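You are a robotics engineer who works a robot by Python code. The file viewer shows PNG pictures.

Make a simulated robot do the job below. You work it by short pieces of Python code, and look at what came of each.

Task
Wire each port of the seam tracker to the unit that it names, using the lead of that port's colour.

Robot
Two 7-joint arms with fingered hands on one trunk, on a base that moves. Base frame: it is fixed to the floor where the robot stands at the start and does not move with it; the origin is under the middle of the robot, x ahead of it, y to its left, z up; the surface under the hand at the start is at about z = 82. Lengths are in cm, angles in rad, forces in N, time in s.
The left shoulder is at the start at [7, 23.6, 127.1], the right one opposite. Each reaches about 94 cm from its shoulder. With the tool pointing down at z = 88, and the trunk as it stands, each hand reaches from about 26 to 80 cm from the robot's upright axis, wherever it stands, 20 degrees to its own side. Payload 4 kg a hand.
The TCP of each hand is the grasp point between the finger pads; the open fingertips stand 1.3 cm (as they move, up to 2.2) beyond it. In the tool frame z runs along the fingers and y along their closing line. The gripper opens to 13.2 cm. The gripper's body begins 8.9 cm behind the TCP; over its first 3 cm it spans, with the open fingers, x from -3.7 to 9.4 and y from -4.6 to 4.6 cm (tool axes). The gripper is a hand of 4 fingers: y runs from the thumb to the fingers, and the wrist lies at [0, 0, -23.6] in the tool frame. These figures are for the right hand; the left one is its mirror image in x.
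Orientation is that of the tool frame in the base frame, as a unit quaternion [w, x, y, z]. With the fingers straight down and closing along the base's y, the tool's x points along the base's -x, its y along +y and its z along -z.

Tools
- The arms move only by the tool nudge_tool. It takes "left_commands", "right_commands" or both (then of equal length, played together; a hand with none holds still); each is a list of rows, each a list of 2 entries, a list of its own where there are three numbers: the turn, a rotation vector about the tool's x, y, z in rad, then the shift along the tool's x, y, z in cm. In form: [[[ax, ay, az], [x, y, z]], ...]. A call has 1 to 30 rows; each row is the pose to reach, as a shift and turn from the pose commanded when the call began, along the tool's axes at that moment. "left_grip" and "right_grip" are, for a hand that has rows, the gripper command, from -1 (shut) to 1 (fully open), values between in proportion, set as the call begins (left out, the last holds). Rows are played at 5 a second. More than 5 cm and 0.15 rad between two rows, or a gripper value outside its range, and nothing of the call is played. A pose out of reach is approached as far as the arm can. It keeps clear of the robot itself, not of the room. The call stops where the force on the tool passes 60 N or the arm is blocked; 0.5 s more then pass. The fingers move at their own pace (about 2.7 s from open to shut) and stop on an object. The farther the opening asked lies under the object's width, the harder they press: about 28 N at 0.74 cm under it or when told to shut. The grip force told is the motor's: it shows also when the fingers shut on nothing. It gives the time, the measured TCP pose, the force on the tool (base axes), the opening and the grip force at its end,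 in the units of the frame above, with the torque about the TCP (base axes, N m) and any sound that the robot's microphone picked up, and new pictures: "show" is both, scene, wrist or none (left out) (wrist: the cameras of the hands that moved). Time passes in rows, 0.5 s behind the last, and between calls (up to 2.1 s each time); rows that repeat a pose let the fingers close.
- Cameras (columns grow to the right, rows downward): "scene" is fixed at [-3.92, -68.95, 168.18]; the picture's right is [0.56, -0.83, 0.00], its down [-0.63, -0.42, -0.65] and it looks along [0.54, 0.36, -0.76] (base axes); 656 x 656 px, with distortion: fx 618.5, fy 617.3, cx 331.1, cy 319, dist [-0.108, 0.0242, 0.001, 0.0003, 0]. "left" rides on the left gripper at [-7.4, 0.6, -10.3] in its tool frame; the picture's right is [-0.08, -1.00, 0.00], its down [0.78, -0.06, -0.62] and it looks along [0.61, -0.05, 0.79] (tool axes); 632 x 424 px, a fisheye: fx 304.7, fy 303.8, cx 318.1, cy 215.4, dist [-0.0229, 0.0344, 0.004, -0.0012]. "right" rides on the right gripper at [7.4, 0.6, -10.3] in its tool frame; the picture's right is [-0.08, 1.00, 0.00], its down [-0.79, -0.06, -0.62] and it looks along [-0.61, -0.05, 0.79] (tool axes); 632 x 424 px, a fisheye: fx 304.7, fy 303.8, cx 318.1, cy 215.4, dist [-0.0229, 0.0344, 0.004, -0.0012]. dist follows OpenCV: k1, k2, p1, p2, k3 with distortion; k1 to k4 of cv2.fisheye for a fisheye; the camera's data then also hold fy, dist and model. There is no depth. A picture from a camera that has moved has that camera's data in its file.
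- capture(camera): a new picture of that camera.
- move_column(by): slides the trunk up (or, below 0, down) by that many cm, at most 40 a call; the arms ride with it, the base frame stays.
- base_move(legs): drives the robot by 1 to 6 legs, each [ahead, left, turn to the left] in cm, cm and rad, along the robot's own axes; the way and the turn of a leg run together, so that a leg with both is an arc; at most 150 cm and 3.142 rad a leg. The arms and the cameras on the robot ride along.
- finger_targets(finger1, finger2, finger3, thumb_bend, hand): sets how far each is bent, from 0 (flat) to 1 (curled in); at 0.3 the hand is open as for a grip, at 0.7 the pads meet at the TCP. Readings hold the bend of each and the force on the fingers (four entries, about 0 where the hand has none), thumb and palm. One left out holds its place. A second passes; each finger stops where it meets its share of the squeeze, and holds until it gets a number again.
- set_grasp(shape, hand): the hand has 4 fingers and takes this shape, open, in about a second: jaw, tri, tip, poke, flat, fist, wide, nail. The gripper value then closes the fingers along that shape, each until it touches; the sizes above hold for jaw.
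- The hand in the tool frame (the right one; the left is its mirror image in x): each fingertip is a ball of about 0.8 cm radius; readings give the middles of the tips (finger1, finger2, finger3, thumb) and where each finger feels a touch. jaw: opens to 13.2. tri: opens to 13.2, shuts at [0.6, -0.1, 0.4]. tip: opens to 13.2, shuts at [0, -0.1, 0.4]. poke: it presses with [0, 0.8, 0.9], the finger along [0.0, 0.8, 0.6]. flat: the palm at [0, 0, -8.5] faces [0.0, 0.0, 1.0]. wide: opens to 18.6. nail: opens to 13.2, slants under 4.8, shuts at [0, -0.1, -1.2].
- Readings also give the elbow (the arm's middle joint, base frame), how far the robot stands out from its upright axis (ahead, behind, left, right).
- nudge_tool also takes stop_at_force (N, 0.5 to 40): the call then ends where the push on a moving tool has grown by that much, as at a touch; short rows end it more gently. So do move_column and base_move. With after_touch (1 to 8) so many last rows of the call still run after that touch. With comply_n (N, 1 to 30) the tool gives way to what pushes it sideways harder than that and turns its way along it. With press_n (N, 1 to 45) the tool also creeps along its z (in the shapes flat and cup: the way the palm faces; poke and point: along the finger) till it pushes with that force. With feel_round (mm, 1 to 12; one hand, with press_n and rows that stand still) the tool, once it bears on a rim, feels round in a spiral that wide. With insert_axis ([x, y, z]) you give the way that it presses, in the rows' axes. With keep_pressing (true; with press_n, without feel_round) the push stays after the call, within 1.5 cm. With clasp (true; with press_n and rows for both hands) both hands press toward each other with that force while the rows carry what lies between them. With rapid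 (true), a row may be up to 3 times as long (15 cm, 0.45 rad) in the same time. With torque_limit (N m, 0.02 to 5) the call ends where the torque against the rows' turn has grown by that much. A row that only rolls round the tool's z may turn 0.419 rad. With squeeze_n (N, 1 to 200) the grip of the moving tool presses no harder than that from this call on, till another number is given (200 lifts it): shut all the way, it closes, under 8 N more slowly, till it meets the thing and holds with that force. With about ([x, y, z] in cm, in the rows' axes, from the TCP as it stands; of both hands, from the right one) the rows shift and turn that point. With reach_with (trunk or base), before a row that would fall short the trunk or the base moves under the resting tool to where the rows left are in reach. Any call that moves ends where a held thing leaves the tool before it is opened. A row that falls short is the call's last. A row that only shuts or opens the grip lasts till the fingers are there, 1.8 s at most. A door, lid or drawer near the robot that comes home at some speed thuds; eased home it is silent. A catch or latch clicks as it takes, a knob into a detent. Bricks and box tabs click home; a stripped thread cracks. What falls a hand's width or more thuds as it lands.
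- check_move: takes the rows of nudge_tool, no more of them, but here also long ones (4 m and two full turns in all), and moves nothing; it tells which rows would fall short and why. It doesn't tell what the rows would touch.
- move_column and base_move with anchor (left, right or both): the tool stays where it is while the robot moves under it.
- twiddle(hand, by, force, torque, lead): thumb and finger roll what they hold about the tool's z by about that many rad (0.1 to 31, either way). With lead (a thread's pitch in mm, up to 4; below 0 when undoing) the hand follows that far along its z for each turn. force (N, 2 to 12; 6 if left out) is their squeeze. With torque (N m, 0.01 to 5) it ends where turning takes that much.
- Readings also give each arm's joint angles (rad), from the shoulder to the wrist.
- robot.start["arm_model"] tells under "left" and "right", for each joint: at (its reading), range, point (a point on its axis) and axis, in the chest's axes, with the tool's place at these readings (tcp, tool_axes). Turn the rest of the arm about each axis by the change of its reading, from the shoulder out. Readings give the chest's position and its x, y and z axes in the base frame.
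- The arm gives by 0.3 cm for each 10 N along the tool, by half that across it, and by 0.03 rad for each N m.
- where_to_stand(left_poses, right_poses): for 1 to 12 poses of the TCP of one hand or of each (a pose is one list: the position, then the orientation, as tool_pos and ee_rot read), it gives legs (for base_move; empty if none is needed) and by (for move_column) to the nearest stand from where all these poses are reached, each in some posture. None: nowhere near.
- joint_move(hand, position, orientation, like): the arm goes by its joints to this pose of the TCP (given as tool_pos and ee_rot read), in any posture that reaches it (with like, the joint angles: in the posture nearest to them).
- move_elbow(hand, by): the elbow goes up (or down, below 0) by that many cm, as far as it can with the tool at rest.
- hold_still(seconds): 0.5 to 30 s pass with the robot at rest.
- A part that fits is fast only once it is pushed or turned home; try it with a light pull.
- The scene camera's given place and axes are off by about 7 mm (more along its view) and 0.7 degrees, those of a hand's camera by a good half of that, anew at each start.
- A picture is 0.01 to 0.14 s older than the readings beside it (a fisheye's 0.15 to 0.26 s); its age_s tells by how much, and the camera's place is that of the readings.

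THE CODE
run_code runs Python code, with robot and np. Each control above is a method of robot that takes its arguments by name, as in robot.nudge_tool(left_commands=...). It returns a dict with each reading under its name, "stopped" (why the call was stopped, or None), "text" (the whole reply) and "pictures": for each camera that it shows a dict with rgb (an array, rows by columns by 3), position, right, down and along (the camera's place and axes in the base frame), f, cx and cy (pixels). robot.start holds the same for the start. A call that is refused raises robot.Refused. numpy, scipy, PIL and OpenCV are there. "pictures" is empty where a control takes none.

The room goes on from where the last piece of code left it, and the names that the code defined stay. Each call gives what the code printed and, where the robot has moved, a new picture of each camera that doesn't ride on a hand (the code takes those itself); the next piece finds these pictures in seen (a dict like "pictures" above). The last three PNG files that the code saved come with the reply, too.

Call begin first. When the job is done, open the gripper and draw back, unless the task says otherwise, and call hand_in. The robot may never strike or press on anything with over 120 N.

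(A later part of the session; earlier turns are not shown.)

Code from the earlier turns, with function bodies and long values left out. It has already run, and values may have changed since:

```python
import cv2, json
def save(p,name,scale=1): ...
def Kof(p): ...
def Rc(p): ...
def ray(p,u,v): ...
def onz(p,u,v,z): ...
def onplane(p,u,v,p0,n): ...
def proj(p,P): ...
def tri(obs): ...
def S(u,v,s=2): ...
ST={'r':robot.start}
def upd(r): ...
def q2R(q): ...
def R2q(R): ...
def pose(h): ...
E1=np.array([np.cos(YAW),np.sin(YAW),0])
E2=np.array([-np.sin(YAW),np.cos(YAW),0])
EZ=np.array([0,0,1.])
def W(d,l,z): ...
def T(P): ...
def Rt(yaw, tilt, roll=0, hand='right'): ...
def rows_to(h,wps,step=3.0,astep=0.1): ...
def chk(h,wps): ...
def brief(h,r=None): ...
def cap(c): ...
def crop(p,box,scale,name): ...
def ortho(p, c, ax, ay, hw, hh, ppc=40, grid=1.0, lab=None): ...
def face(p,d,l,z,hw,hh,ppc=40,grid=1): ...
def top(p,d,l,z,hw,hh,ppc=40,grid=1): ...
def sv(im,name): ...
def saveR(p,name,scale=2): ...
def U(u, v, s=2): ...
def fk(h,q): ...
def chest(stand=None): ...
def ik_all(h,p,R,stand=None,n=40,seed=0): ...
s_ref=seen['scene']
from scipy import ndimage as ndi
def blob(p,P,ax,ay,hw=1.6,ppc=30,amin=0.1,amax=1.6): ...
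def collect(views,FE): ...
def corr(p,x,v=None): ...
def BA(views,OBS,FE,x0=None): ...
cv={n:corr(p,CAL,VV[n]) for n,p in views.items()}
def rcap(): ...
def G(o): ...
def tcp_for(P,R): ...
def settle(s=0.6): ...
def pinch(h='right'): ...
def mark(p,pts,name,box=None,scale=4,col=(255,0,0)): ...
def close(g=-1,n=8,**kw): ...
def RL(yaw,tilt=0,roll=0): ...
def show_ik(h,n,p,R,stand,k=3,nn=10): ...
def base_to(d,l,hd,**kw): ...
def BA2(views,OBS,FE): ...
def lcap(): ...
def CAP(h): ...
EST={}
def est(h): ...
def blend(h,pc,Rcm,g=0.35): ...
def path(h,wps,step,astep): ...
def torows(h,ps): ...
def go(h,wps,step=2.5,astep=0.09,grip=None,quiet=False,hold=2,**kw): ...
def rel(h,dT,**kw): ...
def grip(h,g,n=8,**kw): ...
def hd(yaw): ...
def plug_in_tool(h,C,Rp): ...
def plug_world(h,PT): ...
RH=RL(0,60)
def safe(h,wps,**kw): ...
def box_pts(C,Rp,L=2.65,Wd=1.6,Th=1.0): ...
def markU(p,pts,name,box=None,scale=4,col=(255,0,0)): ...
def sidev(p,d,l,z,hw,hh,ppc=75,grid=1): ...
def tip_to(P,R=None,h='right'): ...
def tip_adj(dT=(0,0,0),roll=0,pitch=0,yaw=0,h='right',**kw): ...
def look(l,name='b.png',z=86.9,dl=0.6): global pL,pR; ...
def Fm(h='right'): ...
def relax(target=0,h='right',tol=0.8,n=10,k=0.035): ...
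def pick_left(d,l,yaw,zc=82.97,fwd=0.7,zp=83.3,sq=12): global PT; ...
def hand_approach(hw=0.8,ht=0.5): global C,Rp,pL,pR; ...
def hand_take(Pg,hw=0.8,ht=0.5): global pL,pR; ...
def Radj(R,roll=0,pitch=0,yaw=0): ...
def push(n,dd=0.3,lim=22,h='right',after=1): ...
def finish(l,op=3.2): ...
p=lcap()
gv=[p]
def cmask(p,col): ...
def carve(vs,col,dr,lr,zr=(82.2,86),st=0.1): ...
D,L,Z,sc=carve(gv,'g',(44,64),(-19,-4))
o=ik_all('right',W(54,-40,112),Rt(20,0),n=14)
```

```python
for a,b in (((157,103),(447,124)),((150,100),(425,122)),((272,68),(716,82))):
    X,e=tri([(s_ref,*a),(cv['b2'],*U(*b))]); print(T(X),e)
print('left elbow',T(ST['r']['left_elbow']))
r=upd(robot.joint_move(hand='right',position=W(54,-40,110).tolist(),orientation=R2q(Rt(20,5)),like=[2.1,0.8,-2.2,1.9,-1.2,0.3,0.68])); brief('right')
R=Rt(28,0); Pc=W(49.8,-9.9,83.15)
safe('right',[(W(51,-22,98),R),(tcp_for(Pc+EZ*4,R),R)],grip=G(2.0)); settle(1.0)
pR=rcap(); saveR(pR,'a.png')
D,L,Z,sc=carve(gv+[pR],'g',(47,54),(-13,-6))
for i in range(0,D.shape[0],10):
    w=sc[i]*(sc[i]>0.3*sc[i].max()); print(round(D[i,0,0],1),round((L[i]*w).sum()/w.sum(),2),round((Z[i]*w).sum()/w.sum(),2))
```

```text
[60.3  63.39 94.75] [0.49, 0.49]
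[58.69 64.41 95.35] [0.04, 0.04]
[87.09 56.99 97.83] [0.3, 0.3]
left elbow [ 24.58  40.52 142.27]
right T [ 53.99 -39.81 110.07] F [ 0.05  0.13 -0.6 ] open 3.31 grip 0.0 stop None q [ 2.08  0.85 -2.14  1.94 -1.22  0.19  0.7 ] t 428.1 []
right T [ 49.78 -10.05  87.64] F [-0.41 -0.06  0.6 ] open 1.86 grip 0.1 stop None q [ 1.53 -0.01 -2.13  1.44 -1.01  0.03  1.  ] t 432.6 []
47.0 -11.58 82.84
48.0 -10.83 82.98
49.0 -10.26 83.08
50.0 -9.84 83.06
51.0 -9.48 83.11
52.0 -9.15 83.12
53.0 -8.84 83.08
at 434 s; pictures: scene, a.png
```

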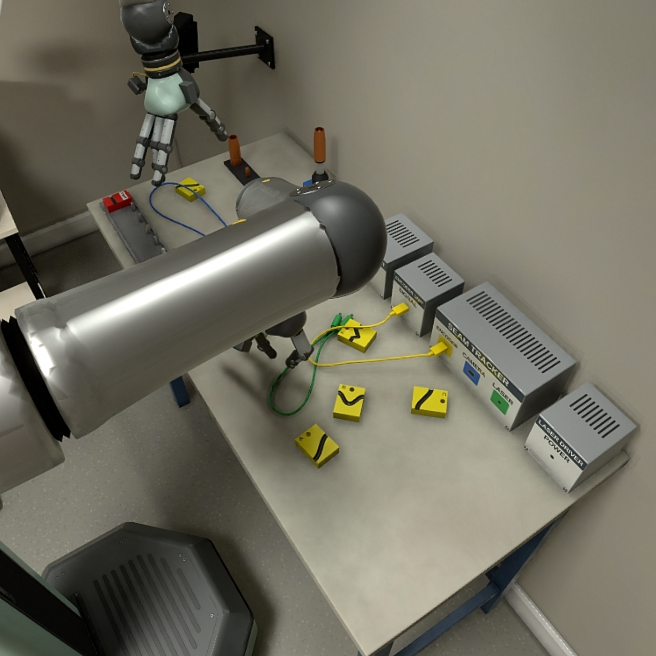

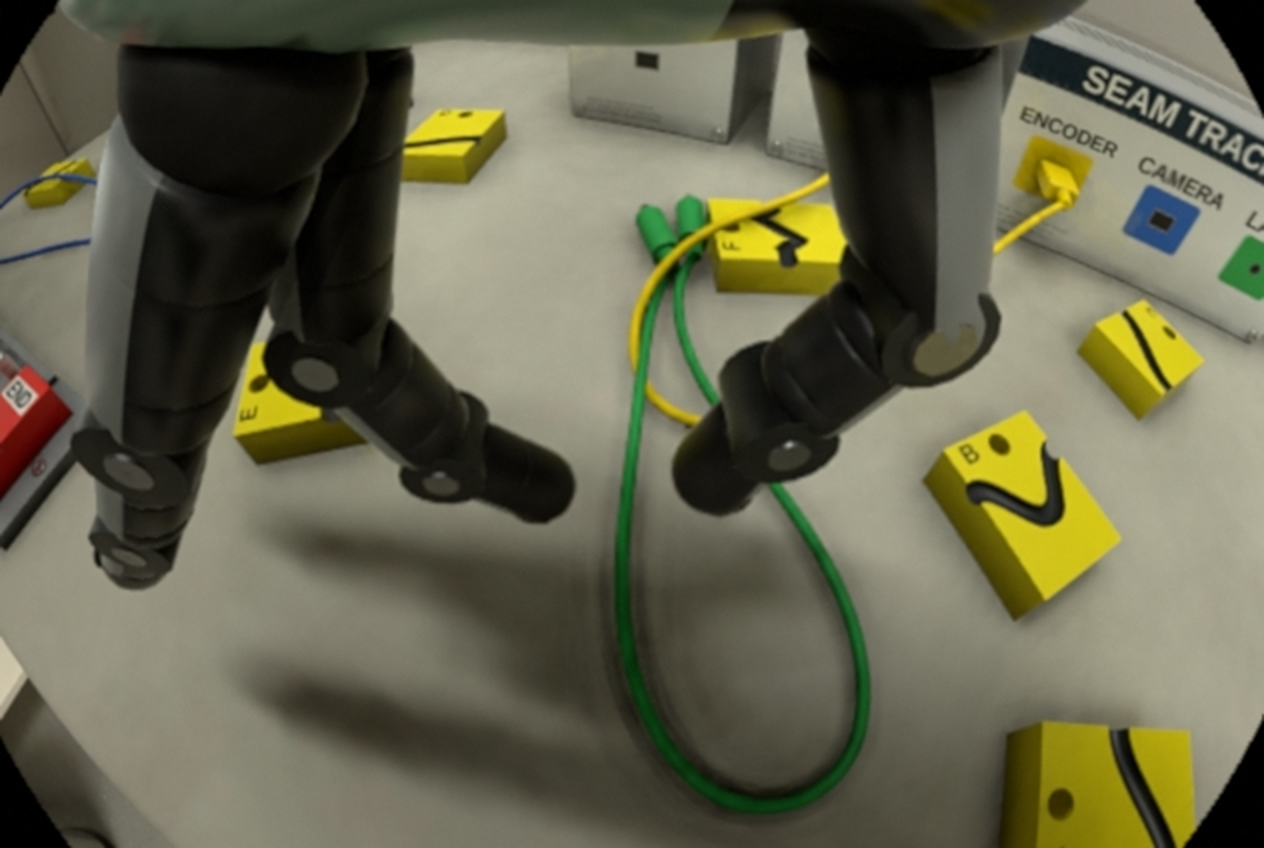

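```python
R=Rt(26,0); Pc=W(49.9,-9.87,82.8)
go('right',(tcp_for(Pc+EZ*1.2,R),R),step=1.0)
go('right',(tcp_for(Pc,R),R),step=0.15,stop_at_force=2); settle(); print(T(pinch()),Fm(),ST['r'].get('right_touch'))
if Fm()[2]>1: rel('right',(0,0,0.05))
a=mark(rcap(),[pinch()],None,scale=3)
grip('right',-1,squeeze_n=8)
b=mark(rcap(),[pinch()],None,scale=3); sv(np.hstack([a,b]),'a.png')
```

```text
right T [49.93 -9.98 84.3 ] F [-0.23  0.55  0.4 ] open 1.86 grip 0.0 stop None q [ 1.46 -0.03 -2.16  1.36 -0.98  0.    0.98] t 434.9 []
right T [49.89 -9.88 83.58] F [-0.59 -0.14  1.  ] open 1.88 grip 0.1 stop stopped in row 8 (right hand): the force on the tool changed by as much as was asked; the commanded pose now lies on the row's line, as far along as the tool got q [ 1.44 -0.04 -2.17  1.34 -0.97 -0.    0.98] t 437.1 []
[49.95 -9.9  83.17] [-0.12 -0.16  0.18] None
right T [50.07 -9.82 83.63] F [-0.01 -0.22  3.1 ] open 0.0 grip 7.8 stop None q [ 1.44 -0.04 -2.17  1.34 -0.97  0.    0.98] t 439.8 []
[[2.33, 8.56, -0.03], [0.02, 0.62, 0.57], [-2.28, 8.9, -0.13], [-0.05, -1.07, 0.52]] [0.0, 0.4, 0.1, 0.0, 2.3, 0.0] [None, None, None, [0.06, -1.25, 1.6]]
at 440 s; pictures: scene, a.png
```

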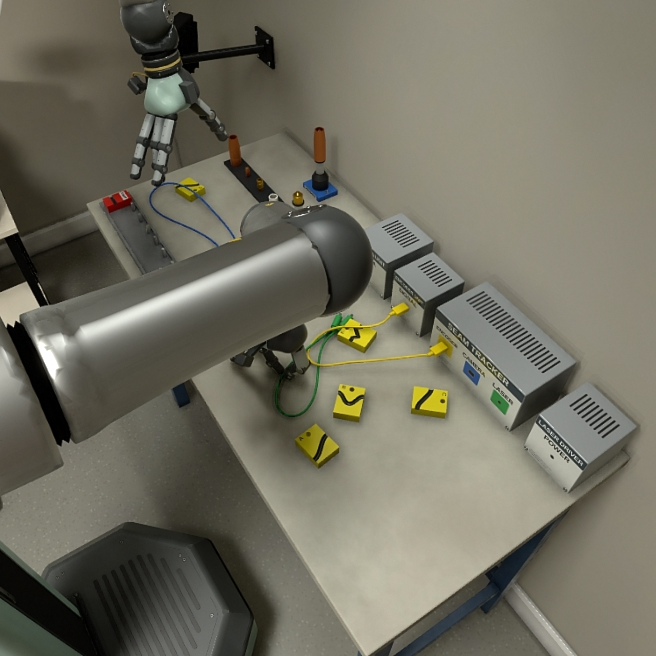

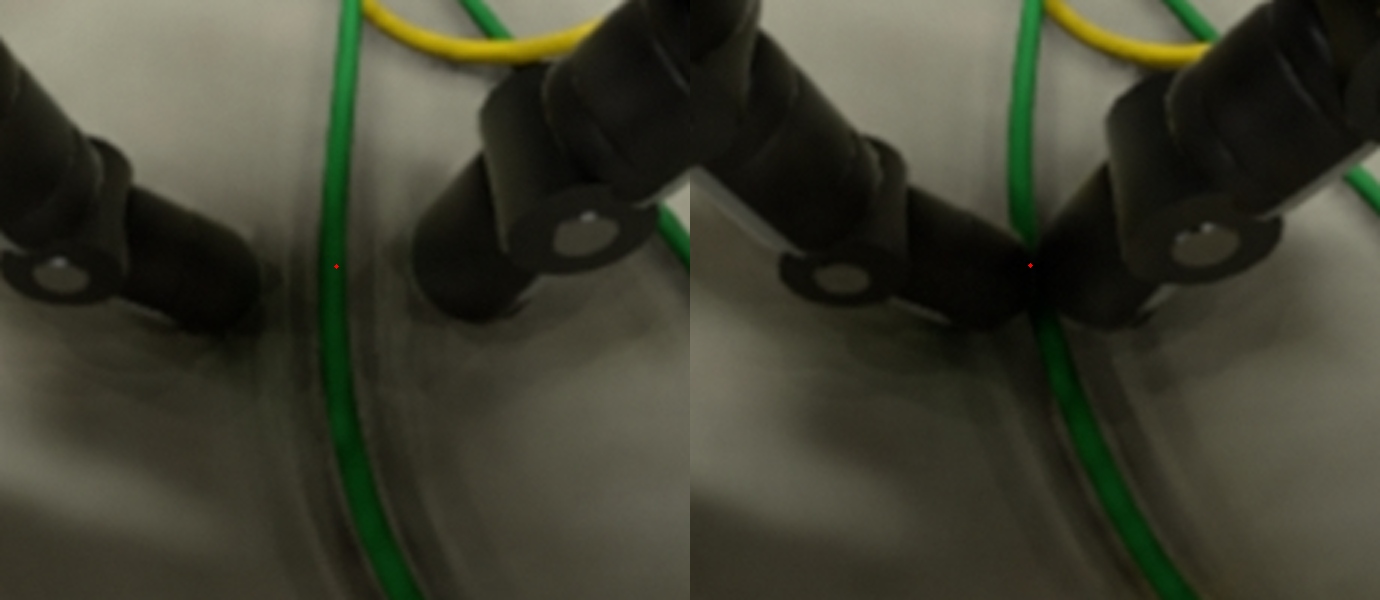

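```python
rel('right',(-0.5,-0.2,2.0),step=0.4); settle(); print(ST['r']['right_finger forces'],ST['r']['right_fingertips'])
saveR(rcap(),'a.png')
```

```text
right T [49.38 -9.96 85.4 ] F [-0.45  0.03  0.3 ] open 0.0 grip 7.9 stop None q [ 1.48 -0.02 -2.14  1.41 -1.   -0.01  1.01] t 441.5 []
[0.1, 0.0, 0.0, 0.0, 0.0, 0.0] [[2.26, 7.81, 0.38], [0.02, 0.62, 0.57], [-2.23, 7.75, 0.37], [-0.05, -1.07, 0.52]]
at 442 s; pictures: scene, a.png
```

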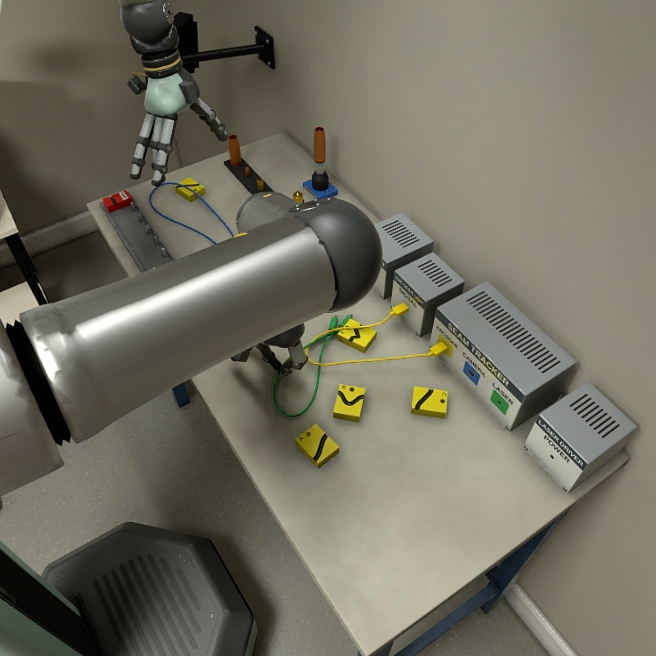

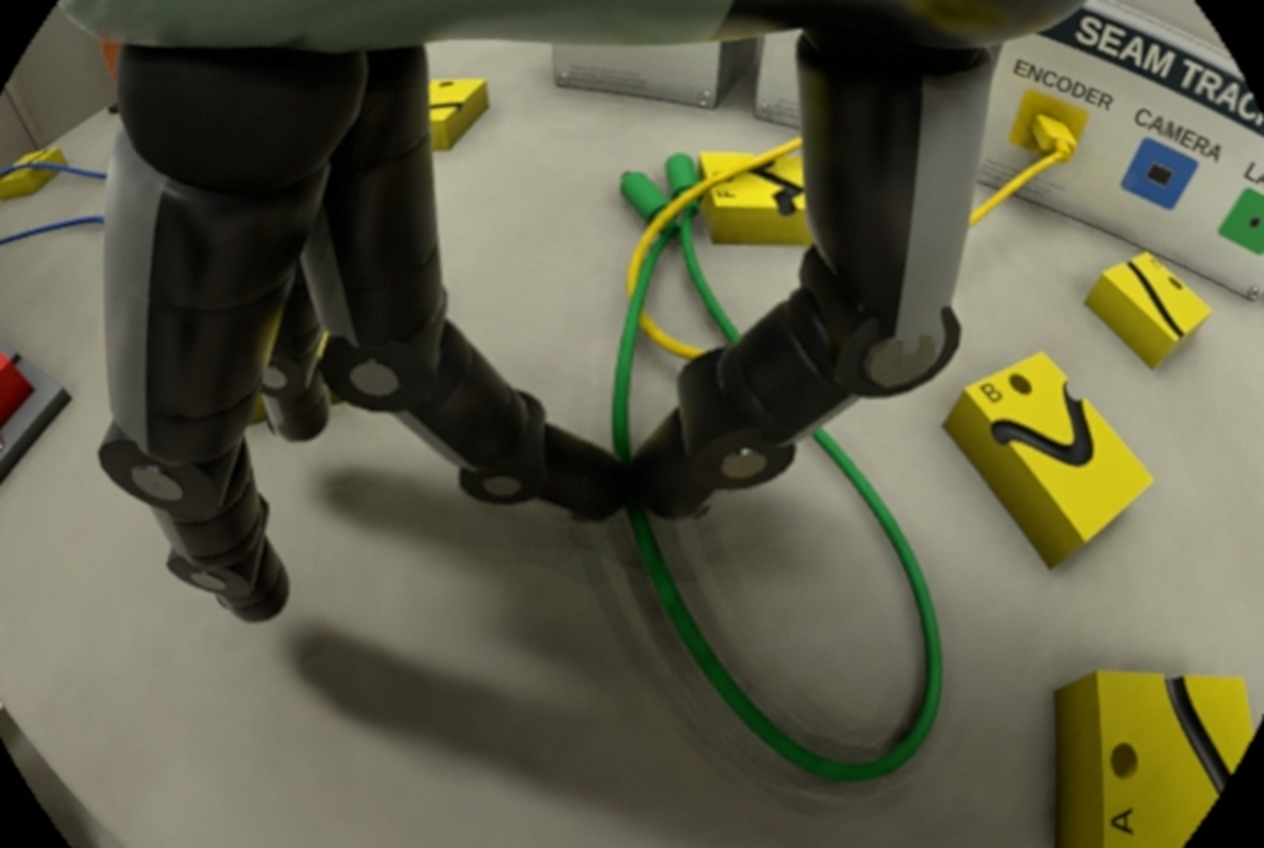

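```python
ims=[]
for k in range(2):
    r=rel('right',(-3.3,-0.9,0),step=0.5,stop_at_force=2.5); settle(0.5); print(Fm())
    ims.append(mark(rcap(),[],None,box=(150,20,520,424),scale=2))
    if r['stopped']: break
sv(np.hstack(ims),'a.png')
```

```text
right T [ 46.13 -10.96  85.27] F [ 0.51 -0.44 -0.3 ] open 0.0 grip 8.0 stop None q [ 1.47  0.03 -2.13  1.54 -1.01 -0.09  1.08] t 444.1 []
[ 0.14 -0.42 -0.5 ]
right T [ 42.67 -11.81  85.44] F [1.09 0.25 0.1 ] open 0.0 grip 8.7 stop None q [ 1.46  0.05 -2.13  1.66 -1.01 -0.16  1.15] t 446.6 []
[ 0.68  0.12 -0.16]
at 448 s; pictures: scene, a.png
```

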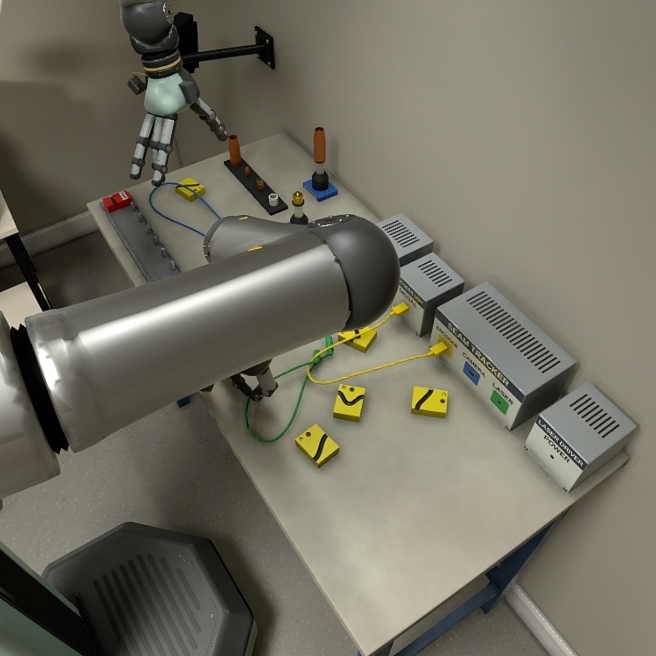

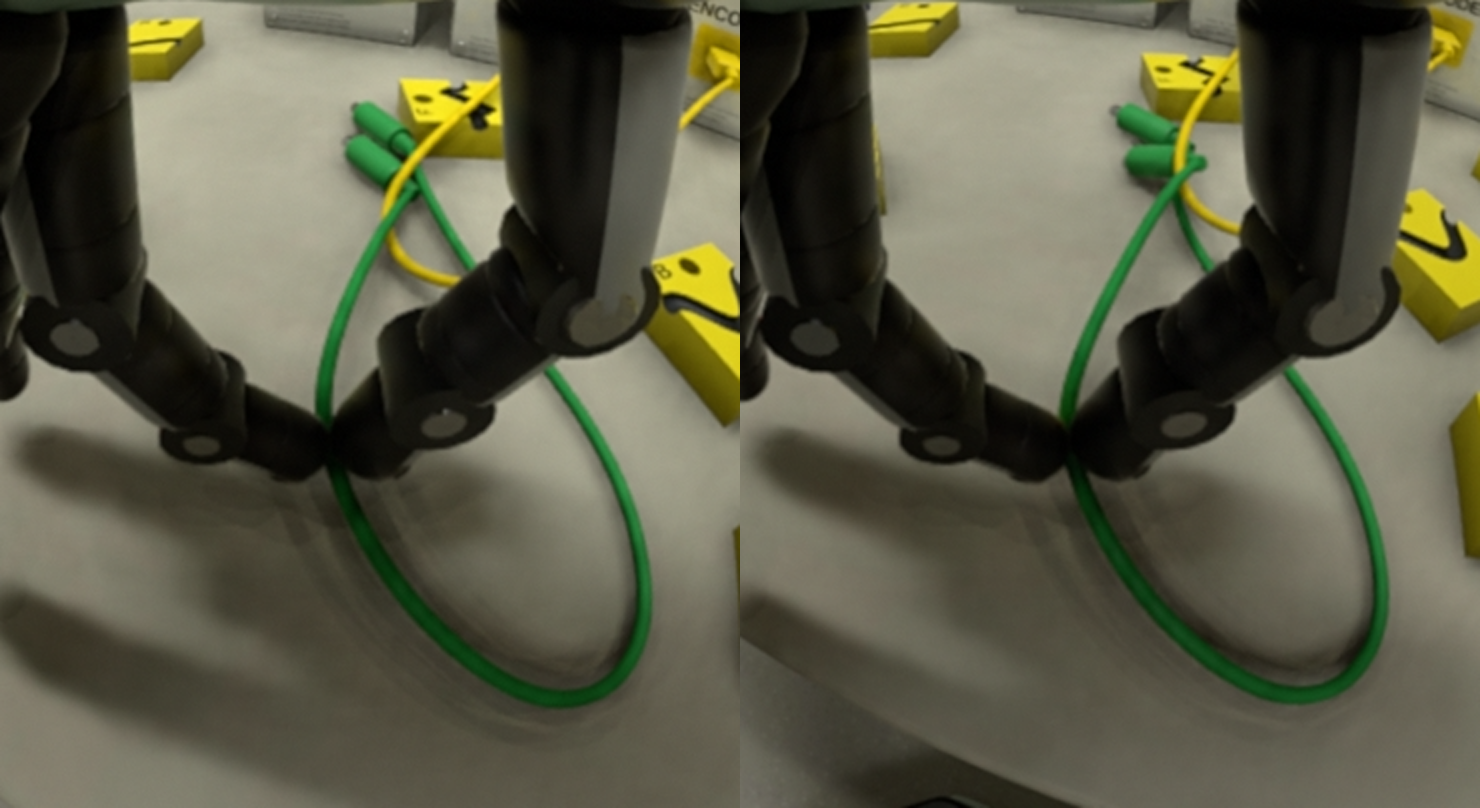

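```python
ims=[]
for P in (W(46,-15,91),W(50,-18,95),W(52,-20,98.5)):
    r=safe('right',(P,Rt(30,0)),step=0.6,stop_at_force=2); settle(0.5); print(Fm())
    ims.append(mark(rcap(),[],None,box=(150,60,480,424),scale=1.6))
    if r['stopped'] or np.linalg.norm(Fm())>1.5: break
sv(np.hstack(ims),'a.png'); saveR(lcap(),'b.png',1.5)
```

```text
right T [ 46.08 -14.92  90.97] F [ 0.9   0.71 -0.1 ] open 0.0 grip 8.1 stop None q [ 1.59  0.17 -2.09  1.75 -1.05 -0.07  1.03] t 451.4 []
[0.05 0.12 0.08]
right T [ 49.87 -18.14  94.88] F [0.76 0.76 1.1 ] open 0.0 grip 7.8 stop None q [ 1.69  0.25 -2.09  1.74 -1.06  0.03  0.95] t 455.2 []
[ 0.16 -0.16 -0.12]
right T [ 51.9  -19.99  98.58] F [ 0.76 -0.    0.2 ] open 0.0 grip 8.2 stop None q [ 1.75  0.31 -2.07  1.74 -1.1   0.1   0.9 ] t 458.1 []
[ 0.04  0.15 -0.23]
at 459 s; pictures: scene, a.png, b.png
```

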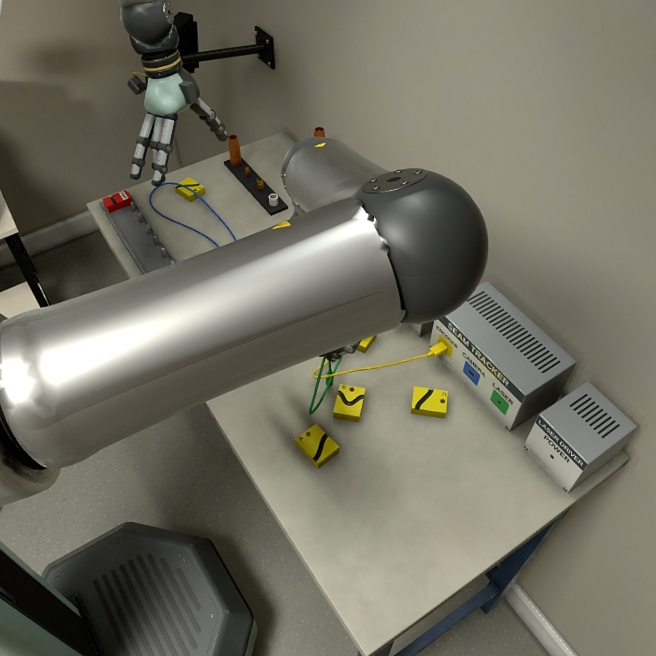

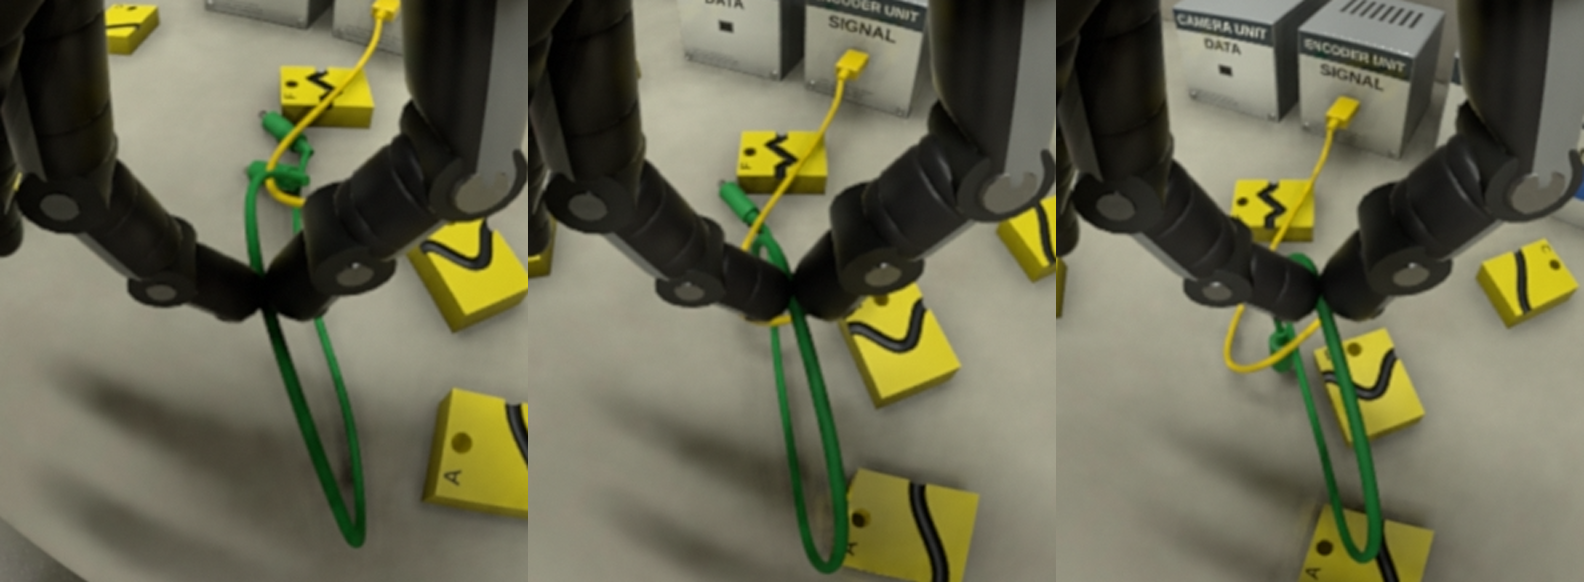

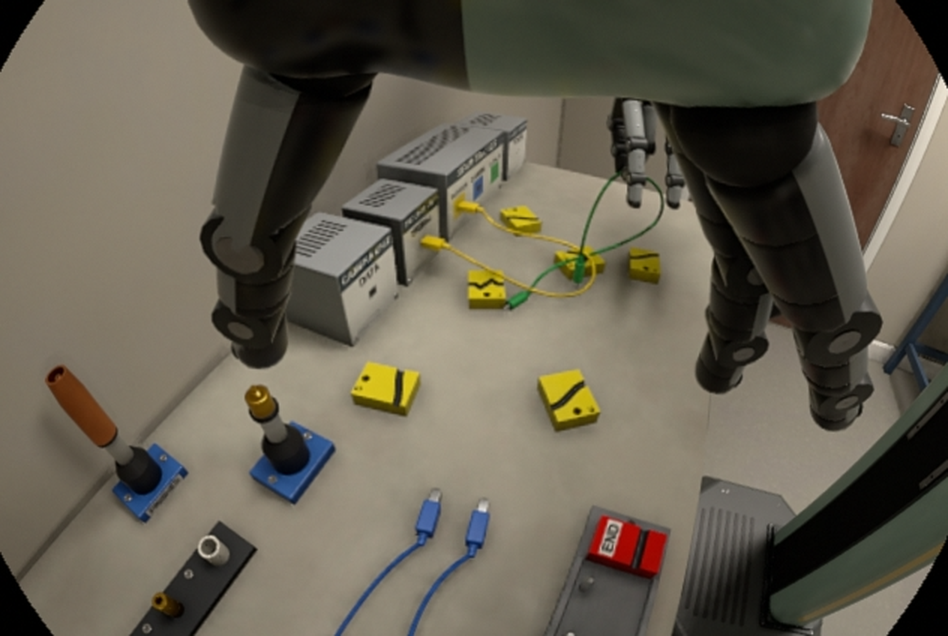

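```python
safe('left',[(W(54,6,97),RL(-85,35))],step=2); settle(0.8)
pL=lcap(); mark(pL,[],'a.png',box=(150,100,500,380),scale=3.5)
```

```text
left T [54.04  5.84 97.01] F [ 0.05  0.13 -0.4 ] open 13.22 grip 0.1 stop None q [ 1.51  0.99 -1.95  1.75 -0.69  0.3  -0.7 ] t 462.0 []
at 463 s; pictures: scene, a.png
```

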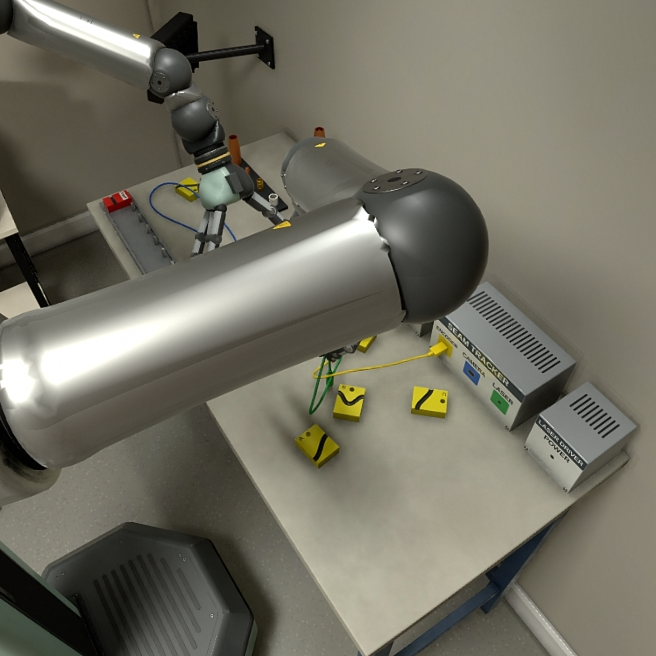

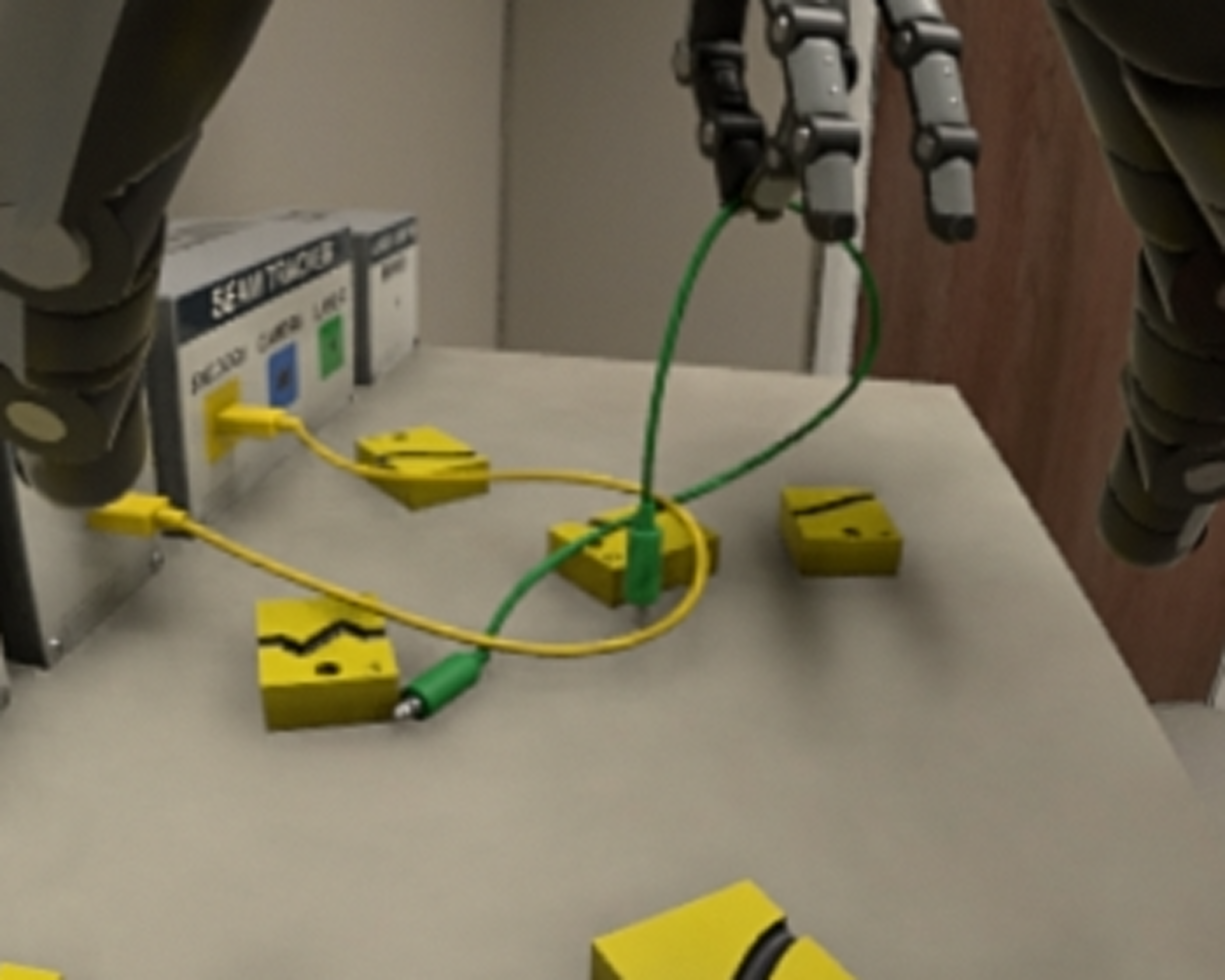

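```python
ims=[]
for P in (W(52,-19,103),W(50,-19,107),W(45,-20,108)):
    r=safe('right',(P,Rt(30,0)),step=0.6,stop_at_force=2); settle(0.8); print(Fm())
    ims.append(mark(lcap(),[],None,box=(170,70,490,360),scale=1.8))
    if r['stopped'] or np.linalg.norm(Fm())>1.2: break
sv(np.hstack(ims),'a.png')
```

```text
right T [ 52.16 -18.91 103.01] F [0.18 0.08 0.2 ] open 0.0 grip 8.5 stop None q [ 1.84  0.29 -2.04  1.77 -1.14  0.17  0.94] t 465.2 []
[ 0.25 -0.02 -0.51]
right T [ 50.04 -19.16 107.01] F [ 0.05  0.13 -0.6 ] open 0.0 grip 8.0 stop None q [ 1.91  0.33 -1.97  1.87 -1.2   0.21  1.  ] t 468.6 []
[-0.33  0.06 -0.11]
right T [ 45.16 -20.03 107.93] F [-0.01 -0.22  0.4 ] open 0.0 grip 8.1 stop None q [ 1.93  0.39 -1.94  2.07 -1.21  0.18  1.14] t 472.5 []
[-0.33 -0.17 -0.57]
at 474 s; pictures: scene, a.png
```

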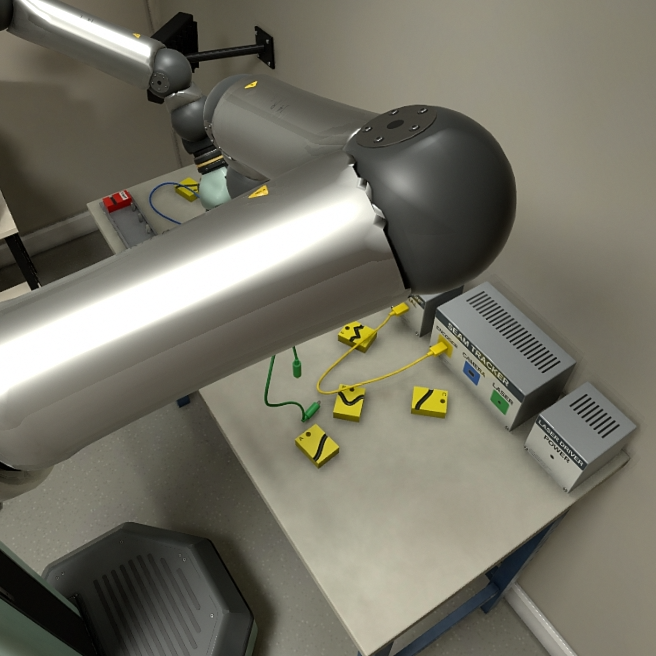

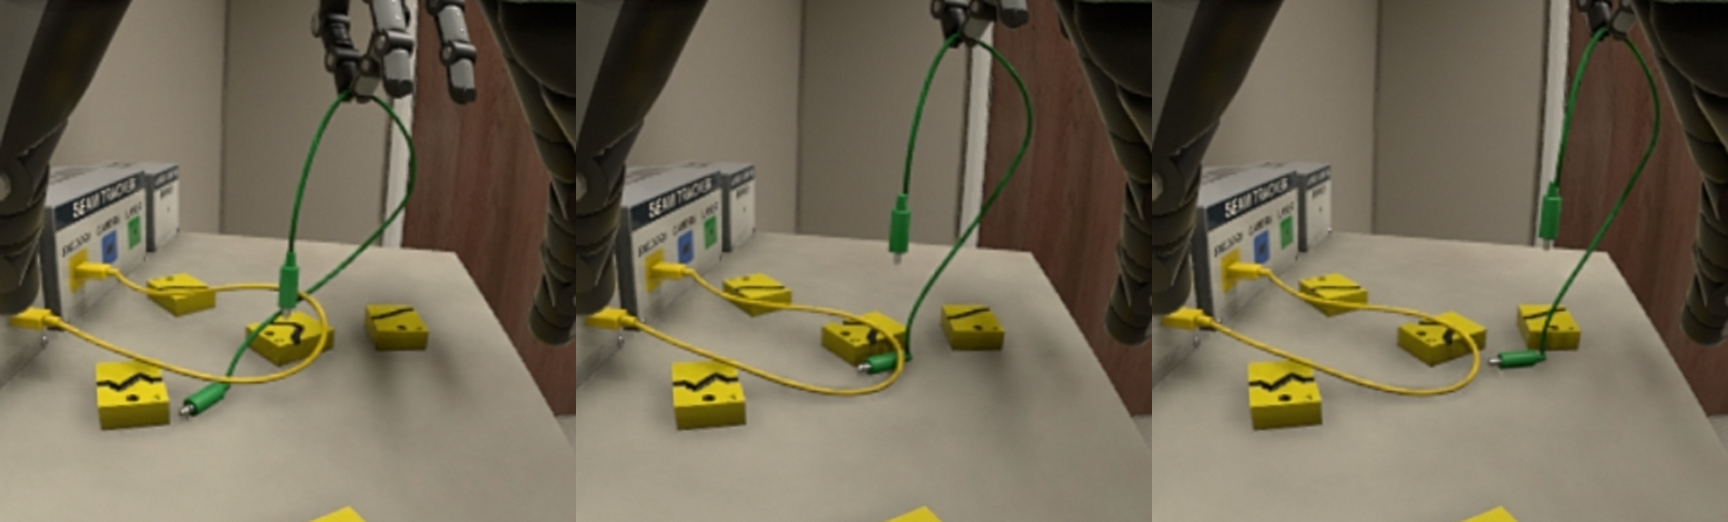

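```python
print('elbow',T(ST['r']['right_elbow']),'scene cam',T(s_ref['position']),ST['r']['trunk travel left (down, up)'])
r=upd(robot.move_column(by=6)); EST.clear(); print(r['stopped'],T(r['right_elbow']),T(r['right_tool_pos']))
safe('right',(W(49,-21,118),Rt(20,25)),step=0.8,astep=0.05); settle(1.0); print('elbow',T(ST['r']['right_elbow']))
saveR(lcap(),'a.png')
```

```text
elbow [ 40.63 -46.66 148.77] scene cam [ 23.33 -65.   168.18] [-85.6, 8.4]
None [ 40.73 -46.74 154.58] [ 45.2  -19.96 113.93]
right T [ 48.75 -21.18 118.1 ] F [ 0.1 -0.5  0. ] open 0.0 grip 8.1 stop None q [ 2.    0.56 -1.91  2.34 -1.18 -0.26  1.41] t 479.8 []
elbow [ 38.11 -52.45 155.64]
at 481 s; pictures: scene, a.png
```

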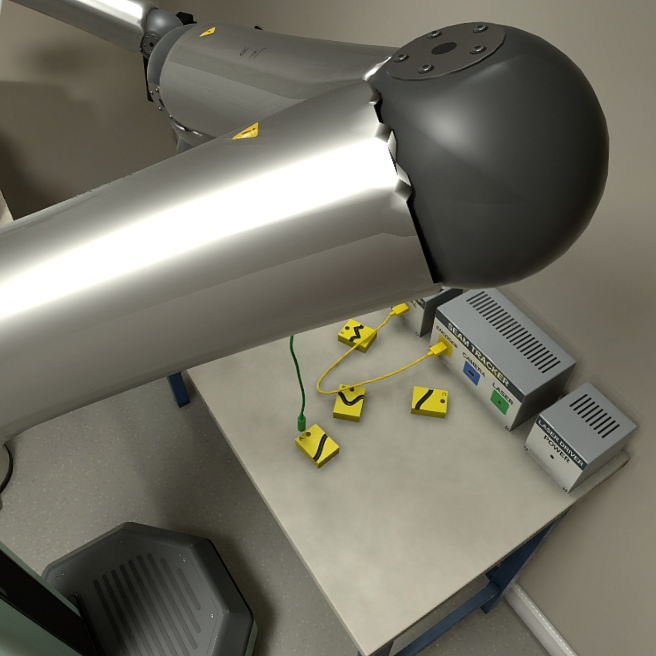

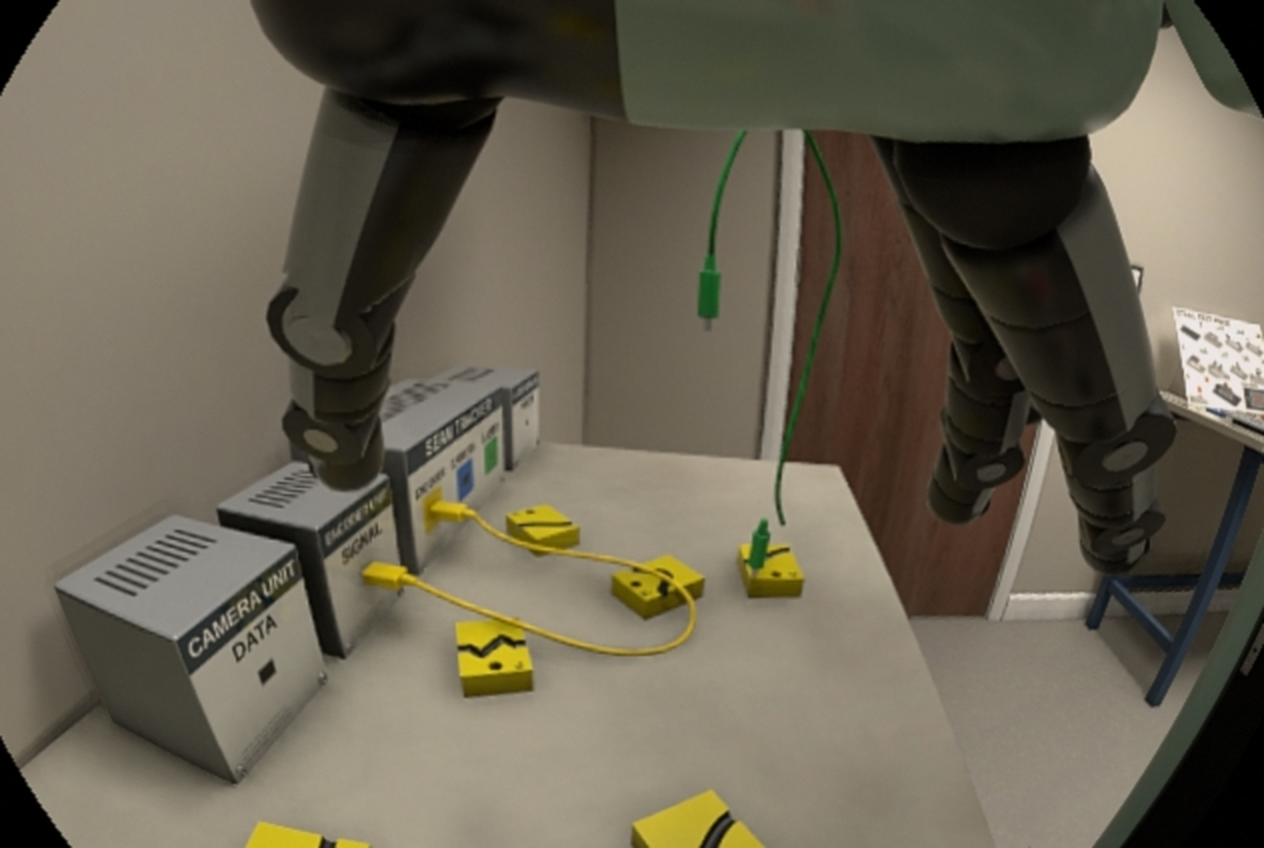

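```python
safe('right',(W(51,-21,120.5),Rt(15,28)),step=0.6,astep=0.05); settle(3.0)
ims=[mark(lcap(),[],None,box=(200,60,480,360),scale=2.5)]
base_to(2,-36,0); EST.clear(); settle(3.0); brief('right'); brief('left'); print(T(ST['r']['right_elbow']))
ims.append(mark(lcap(),[],None,box=(200,60,480,360),scale=2.5)); sv(np.hstack(ims),'a.png')
```

```text
right T [ 50.84 -20.99 120.71] F [-0.01  0.54 -0.7 ] open 0.0 grip 8.2 stop None q [ 2.05  0.53 -1.9   2.31 -1.21 -0.24  1.5 ] t 485.2 []
base [  2.49 -35.26] 0.13898397428015255 None 143.67
right T [ 51.22 -43.38 120.65] F [-0.81  0.63  0.  ] open 0.0 grip 8.3 stop None q [ 2.05  0.53 -1.9   2.31 -1.21 -0.24  1.5 ] t 493.7 []
left T [ 54.59 -16.56 103.06] F [-0.38 -1.14  0.3 ] open 13.22 grip 0.1 stop None q [ 1.52  0.98 -1.97  1.74 -0.68  0.31 -0.7 ] t 493.7 []
[ 37.41 -73.6  157.66]
at 494 s; pictures: scene, a.png
```

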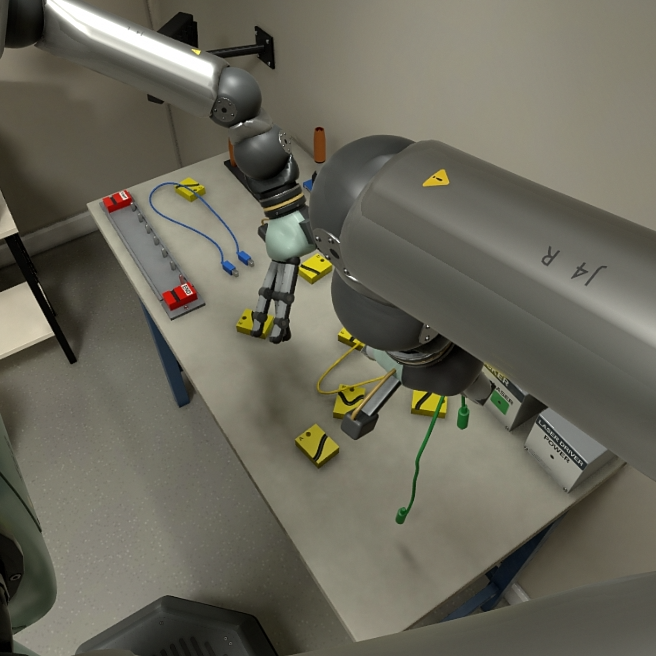

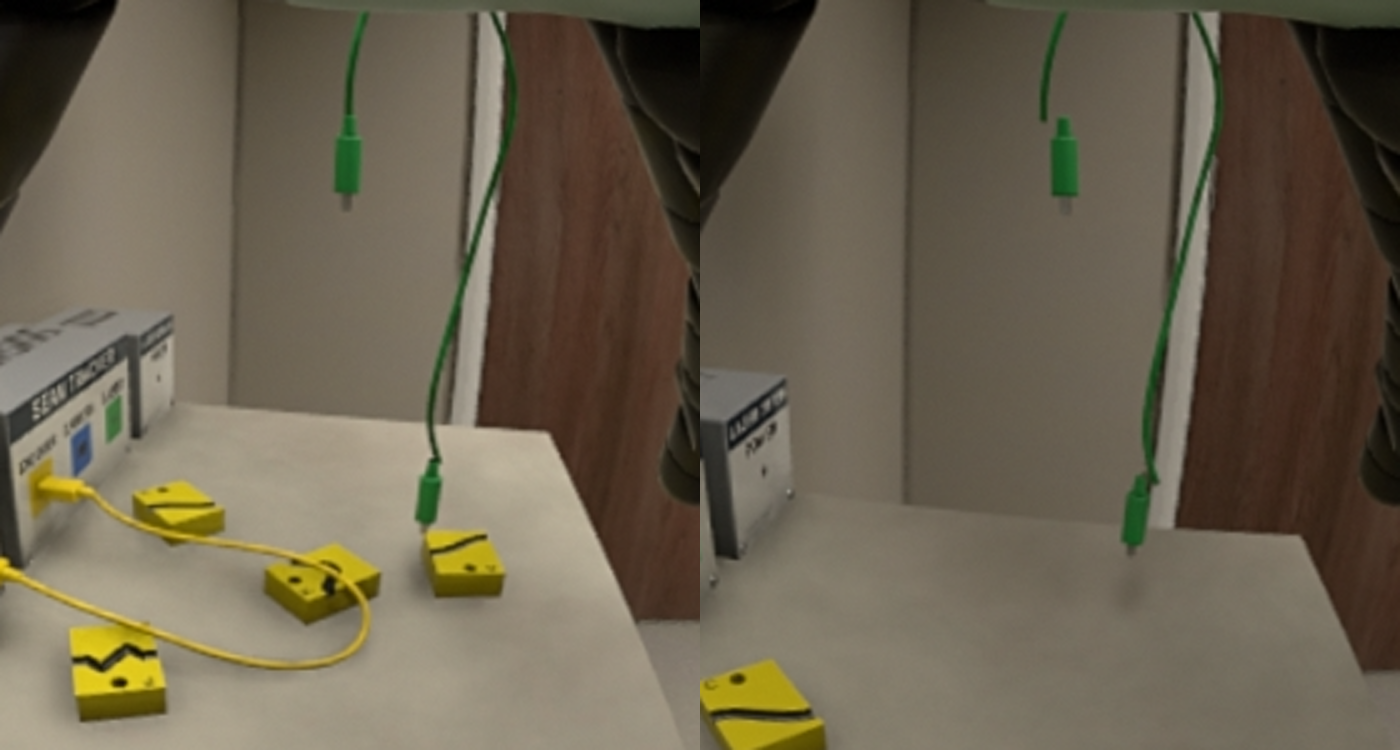

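```python
safe('right',(W(65,-46,119.5),Rt(10,25)),step=0.7,astep=0.05); settle(3.0)
ims=[mark(lcap(),[],None,box=(150,60,480,380),scale=1.7)]
safe('right',[(W(65,-46,117),Rt(10,25)),(W(61.5,-46,113.5),Rt(10,20)),(W(58,-44,107),Rt(10,15)),(W(57,-40,100.5),Rt(8,10))],step=0.6,astep=0.05); settle(1.5)
ims.append(mark(lcap(),[],None,box=(150,60,480,380),scale=1.7)); sv(np.hstack(ims),'a.png'); saveR(rcap(),'b.png',1.5)
```

```text
right T [ 64.92 -45.94 119.66] F [-0.13  0.05 -0.2 ] open 0.0 grip 7.8 stop None q [ 1.95  0.51 -1.95  1.81 -1.11 -0.12  1.11] t 501.6 []
right T [ 57.07 -39.95 100.61] F [-0.52  0.21  0.  ] open 0.0 grip 8.1 stop None q [ 1.65  0.26 -2.06  1.64 -1.04 -0.12  1.24] t 514.0 []
at 516 s; pictures: scene, a.png, b.png
```

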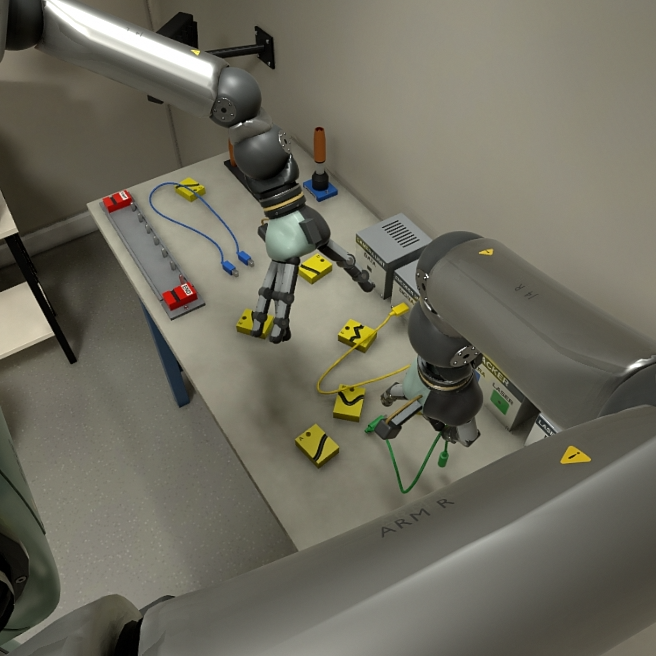

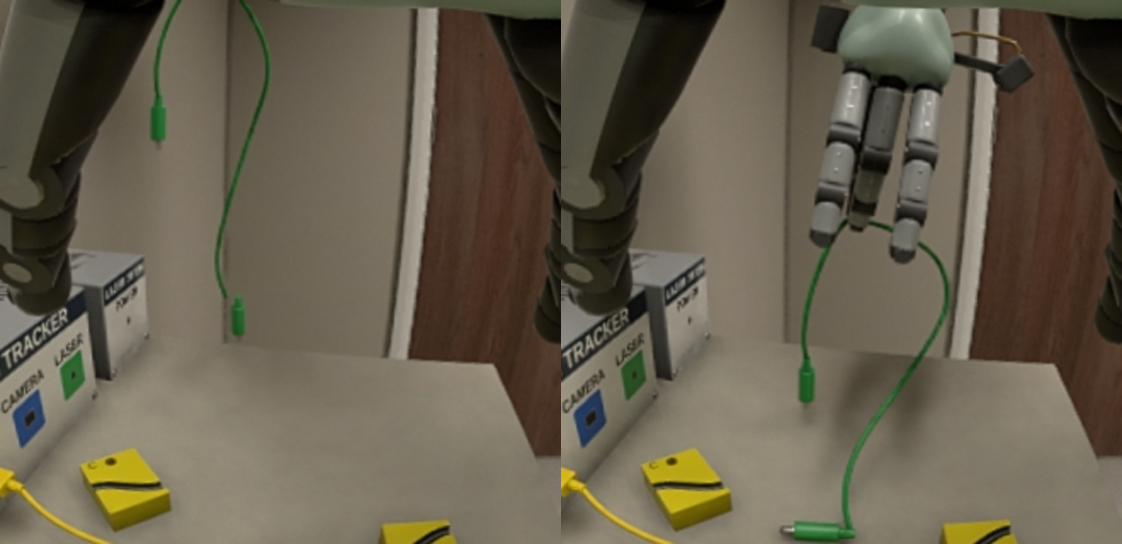

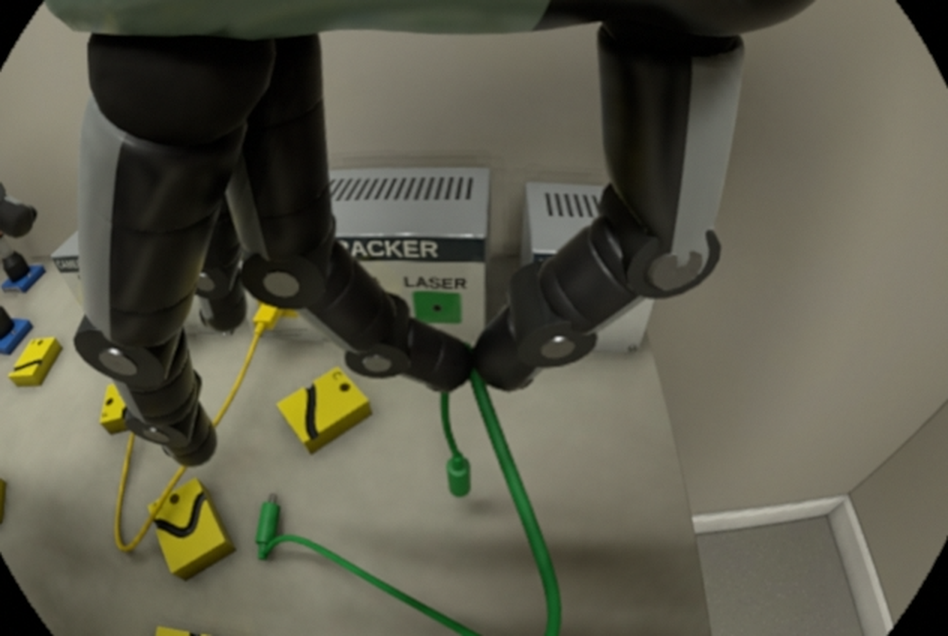

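```python
safe('right',[(W(59,-49,103),Rt(5,10)),(W(59,-49,99.5),Rt(5,10))],step=0.6,astep=0.05); settle(1.5)
ims=[mark(rcap(),[],None,box=(100,120,480,424),scale=1.7)]
safe('right',[(W(57,-48.5,97),Rt(5,8)),(W(53,-48,93),Rt(5,5)),(W(49,-48,88.5),Rt(5,0))],step=0.5,astep=0.05); settle(1.0)
ims.append(mark(rcap(),[],None,box=(100,120,480,424),scale=1.7)); sv(np.hstack(ims),'a.png'); saveR(lcap(),'b.png',1.5)
```

```text
right T [ 58.96 -48.92  99.54] F [ 0.04 -0.85  0.2 ] open 0.0 grip 8.3 stop None q [ 1.67  0.45 -2.11  1.67 -1.   -0.12  1.12] t 520.5 []
right T [ 49.08 -48.02  88.61] F [0.18 0.08 0.2 ] open 0.0 grip 8.3 stop None q [ 1.45  0.4  -2.16  1.65 -0.94 -0.16  1.15] t 529.8 []
at 532 s; pictures: scene, a.png, b.png
```

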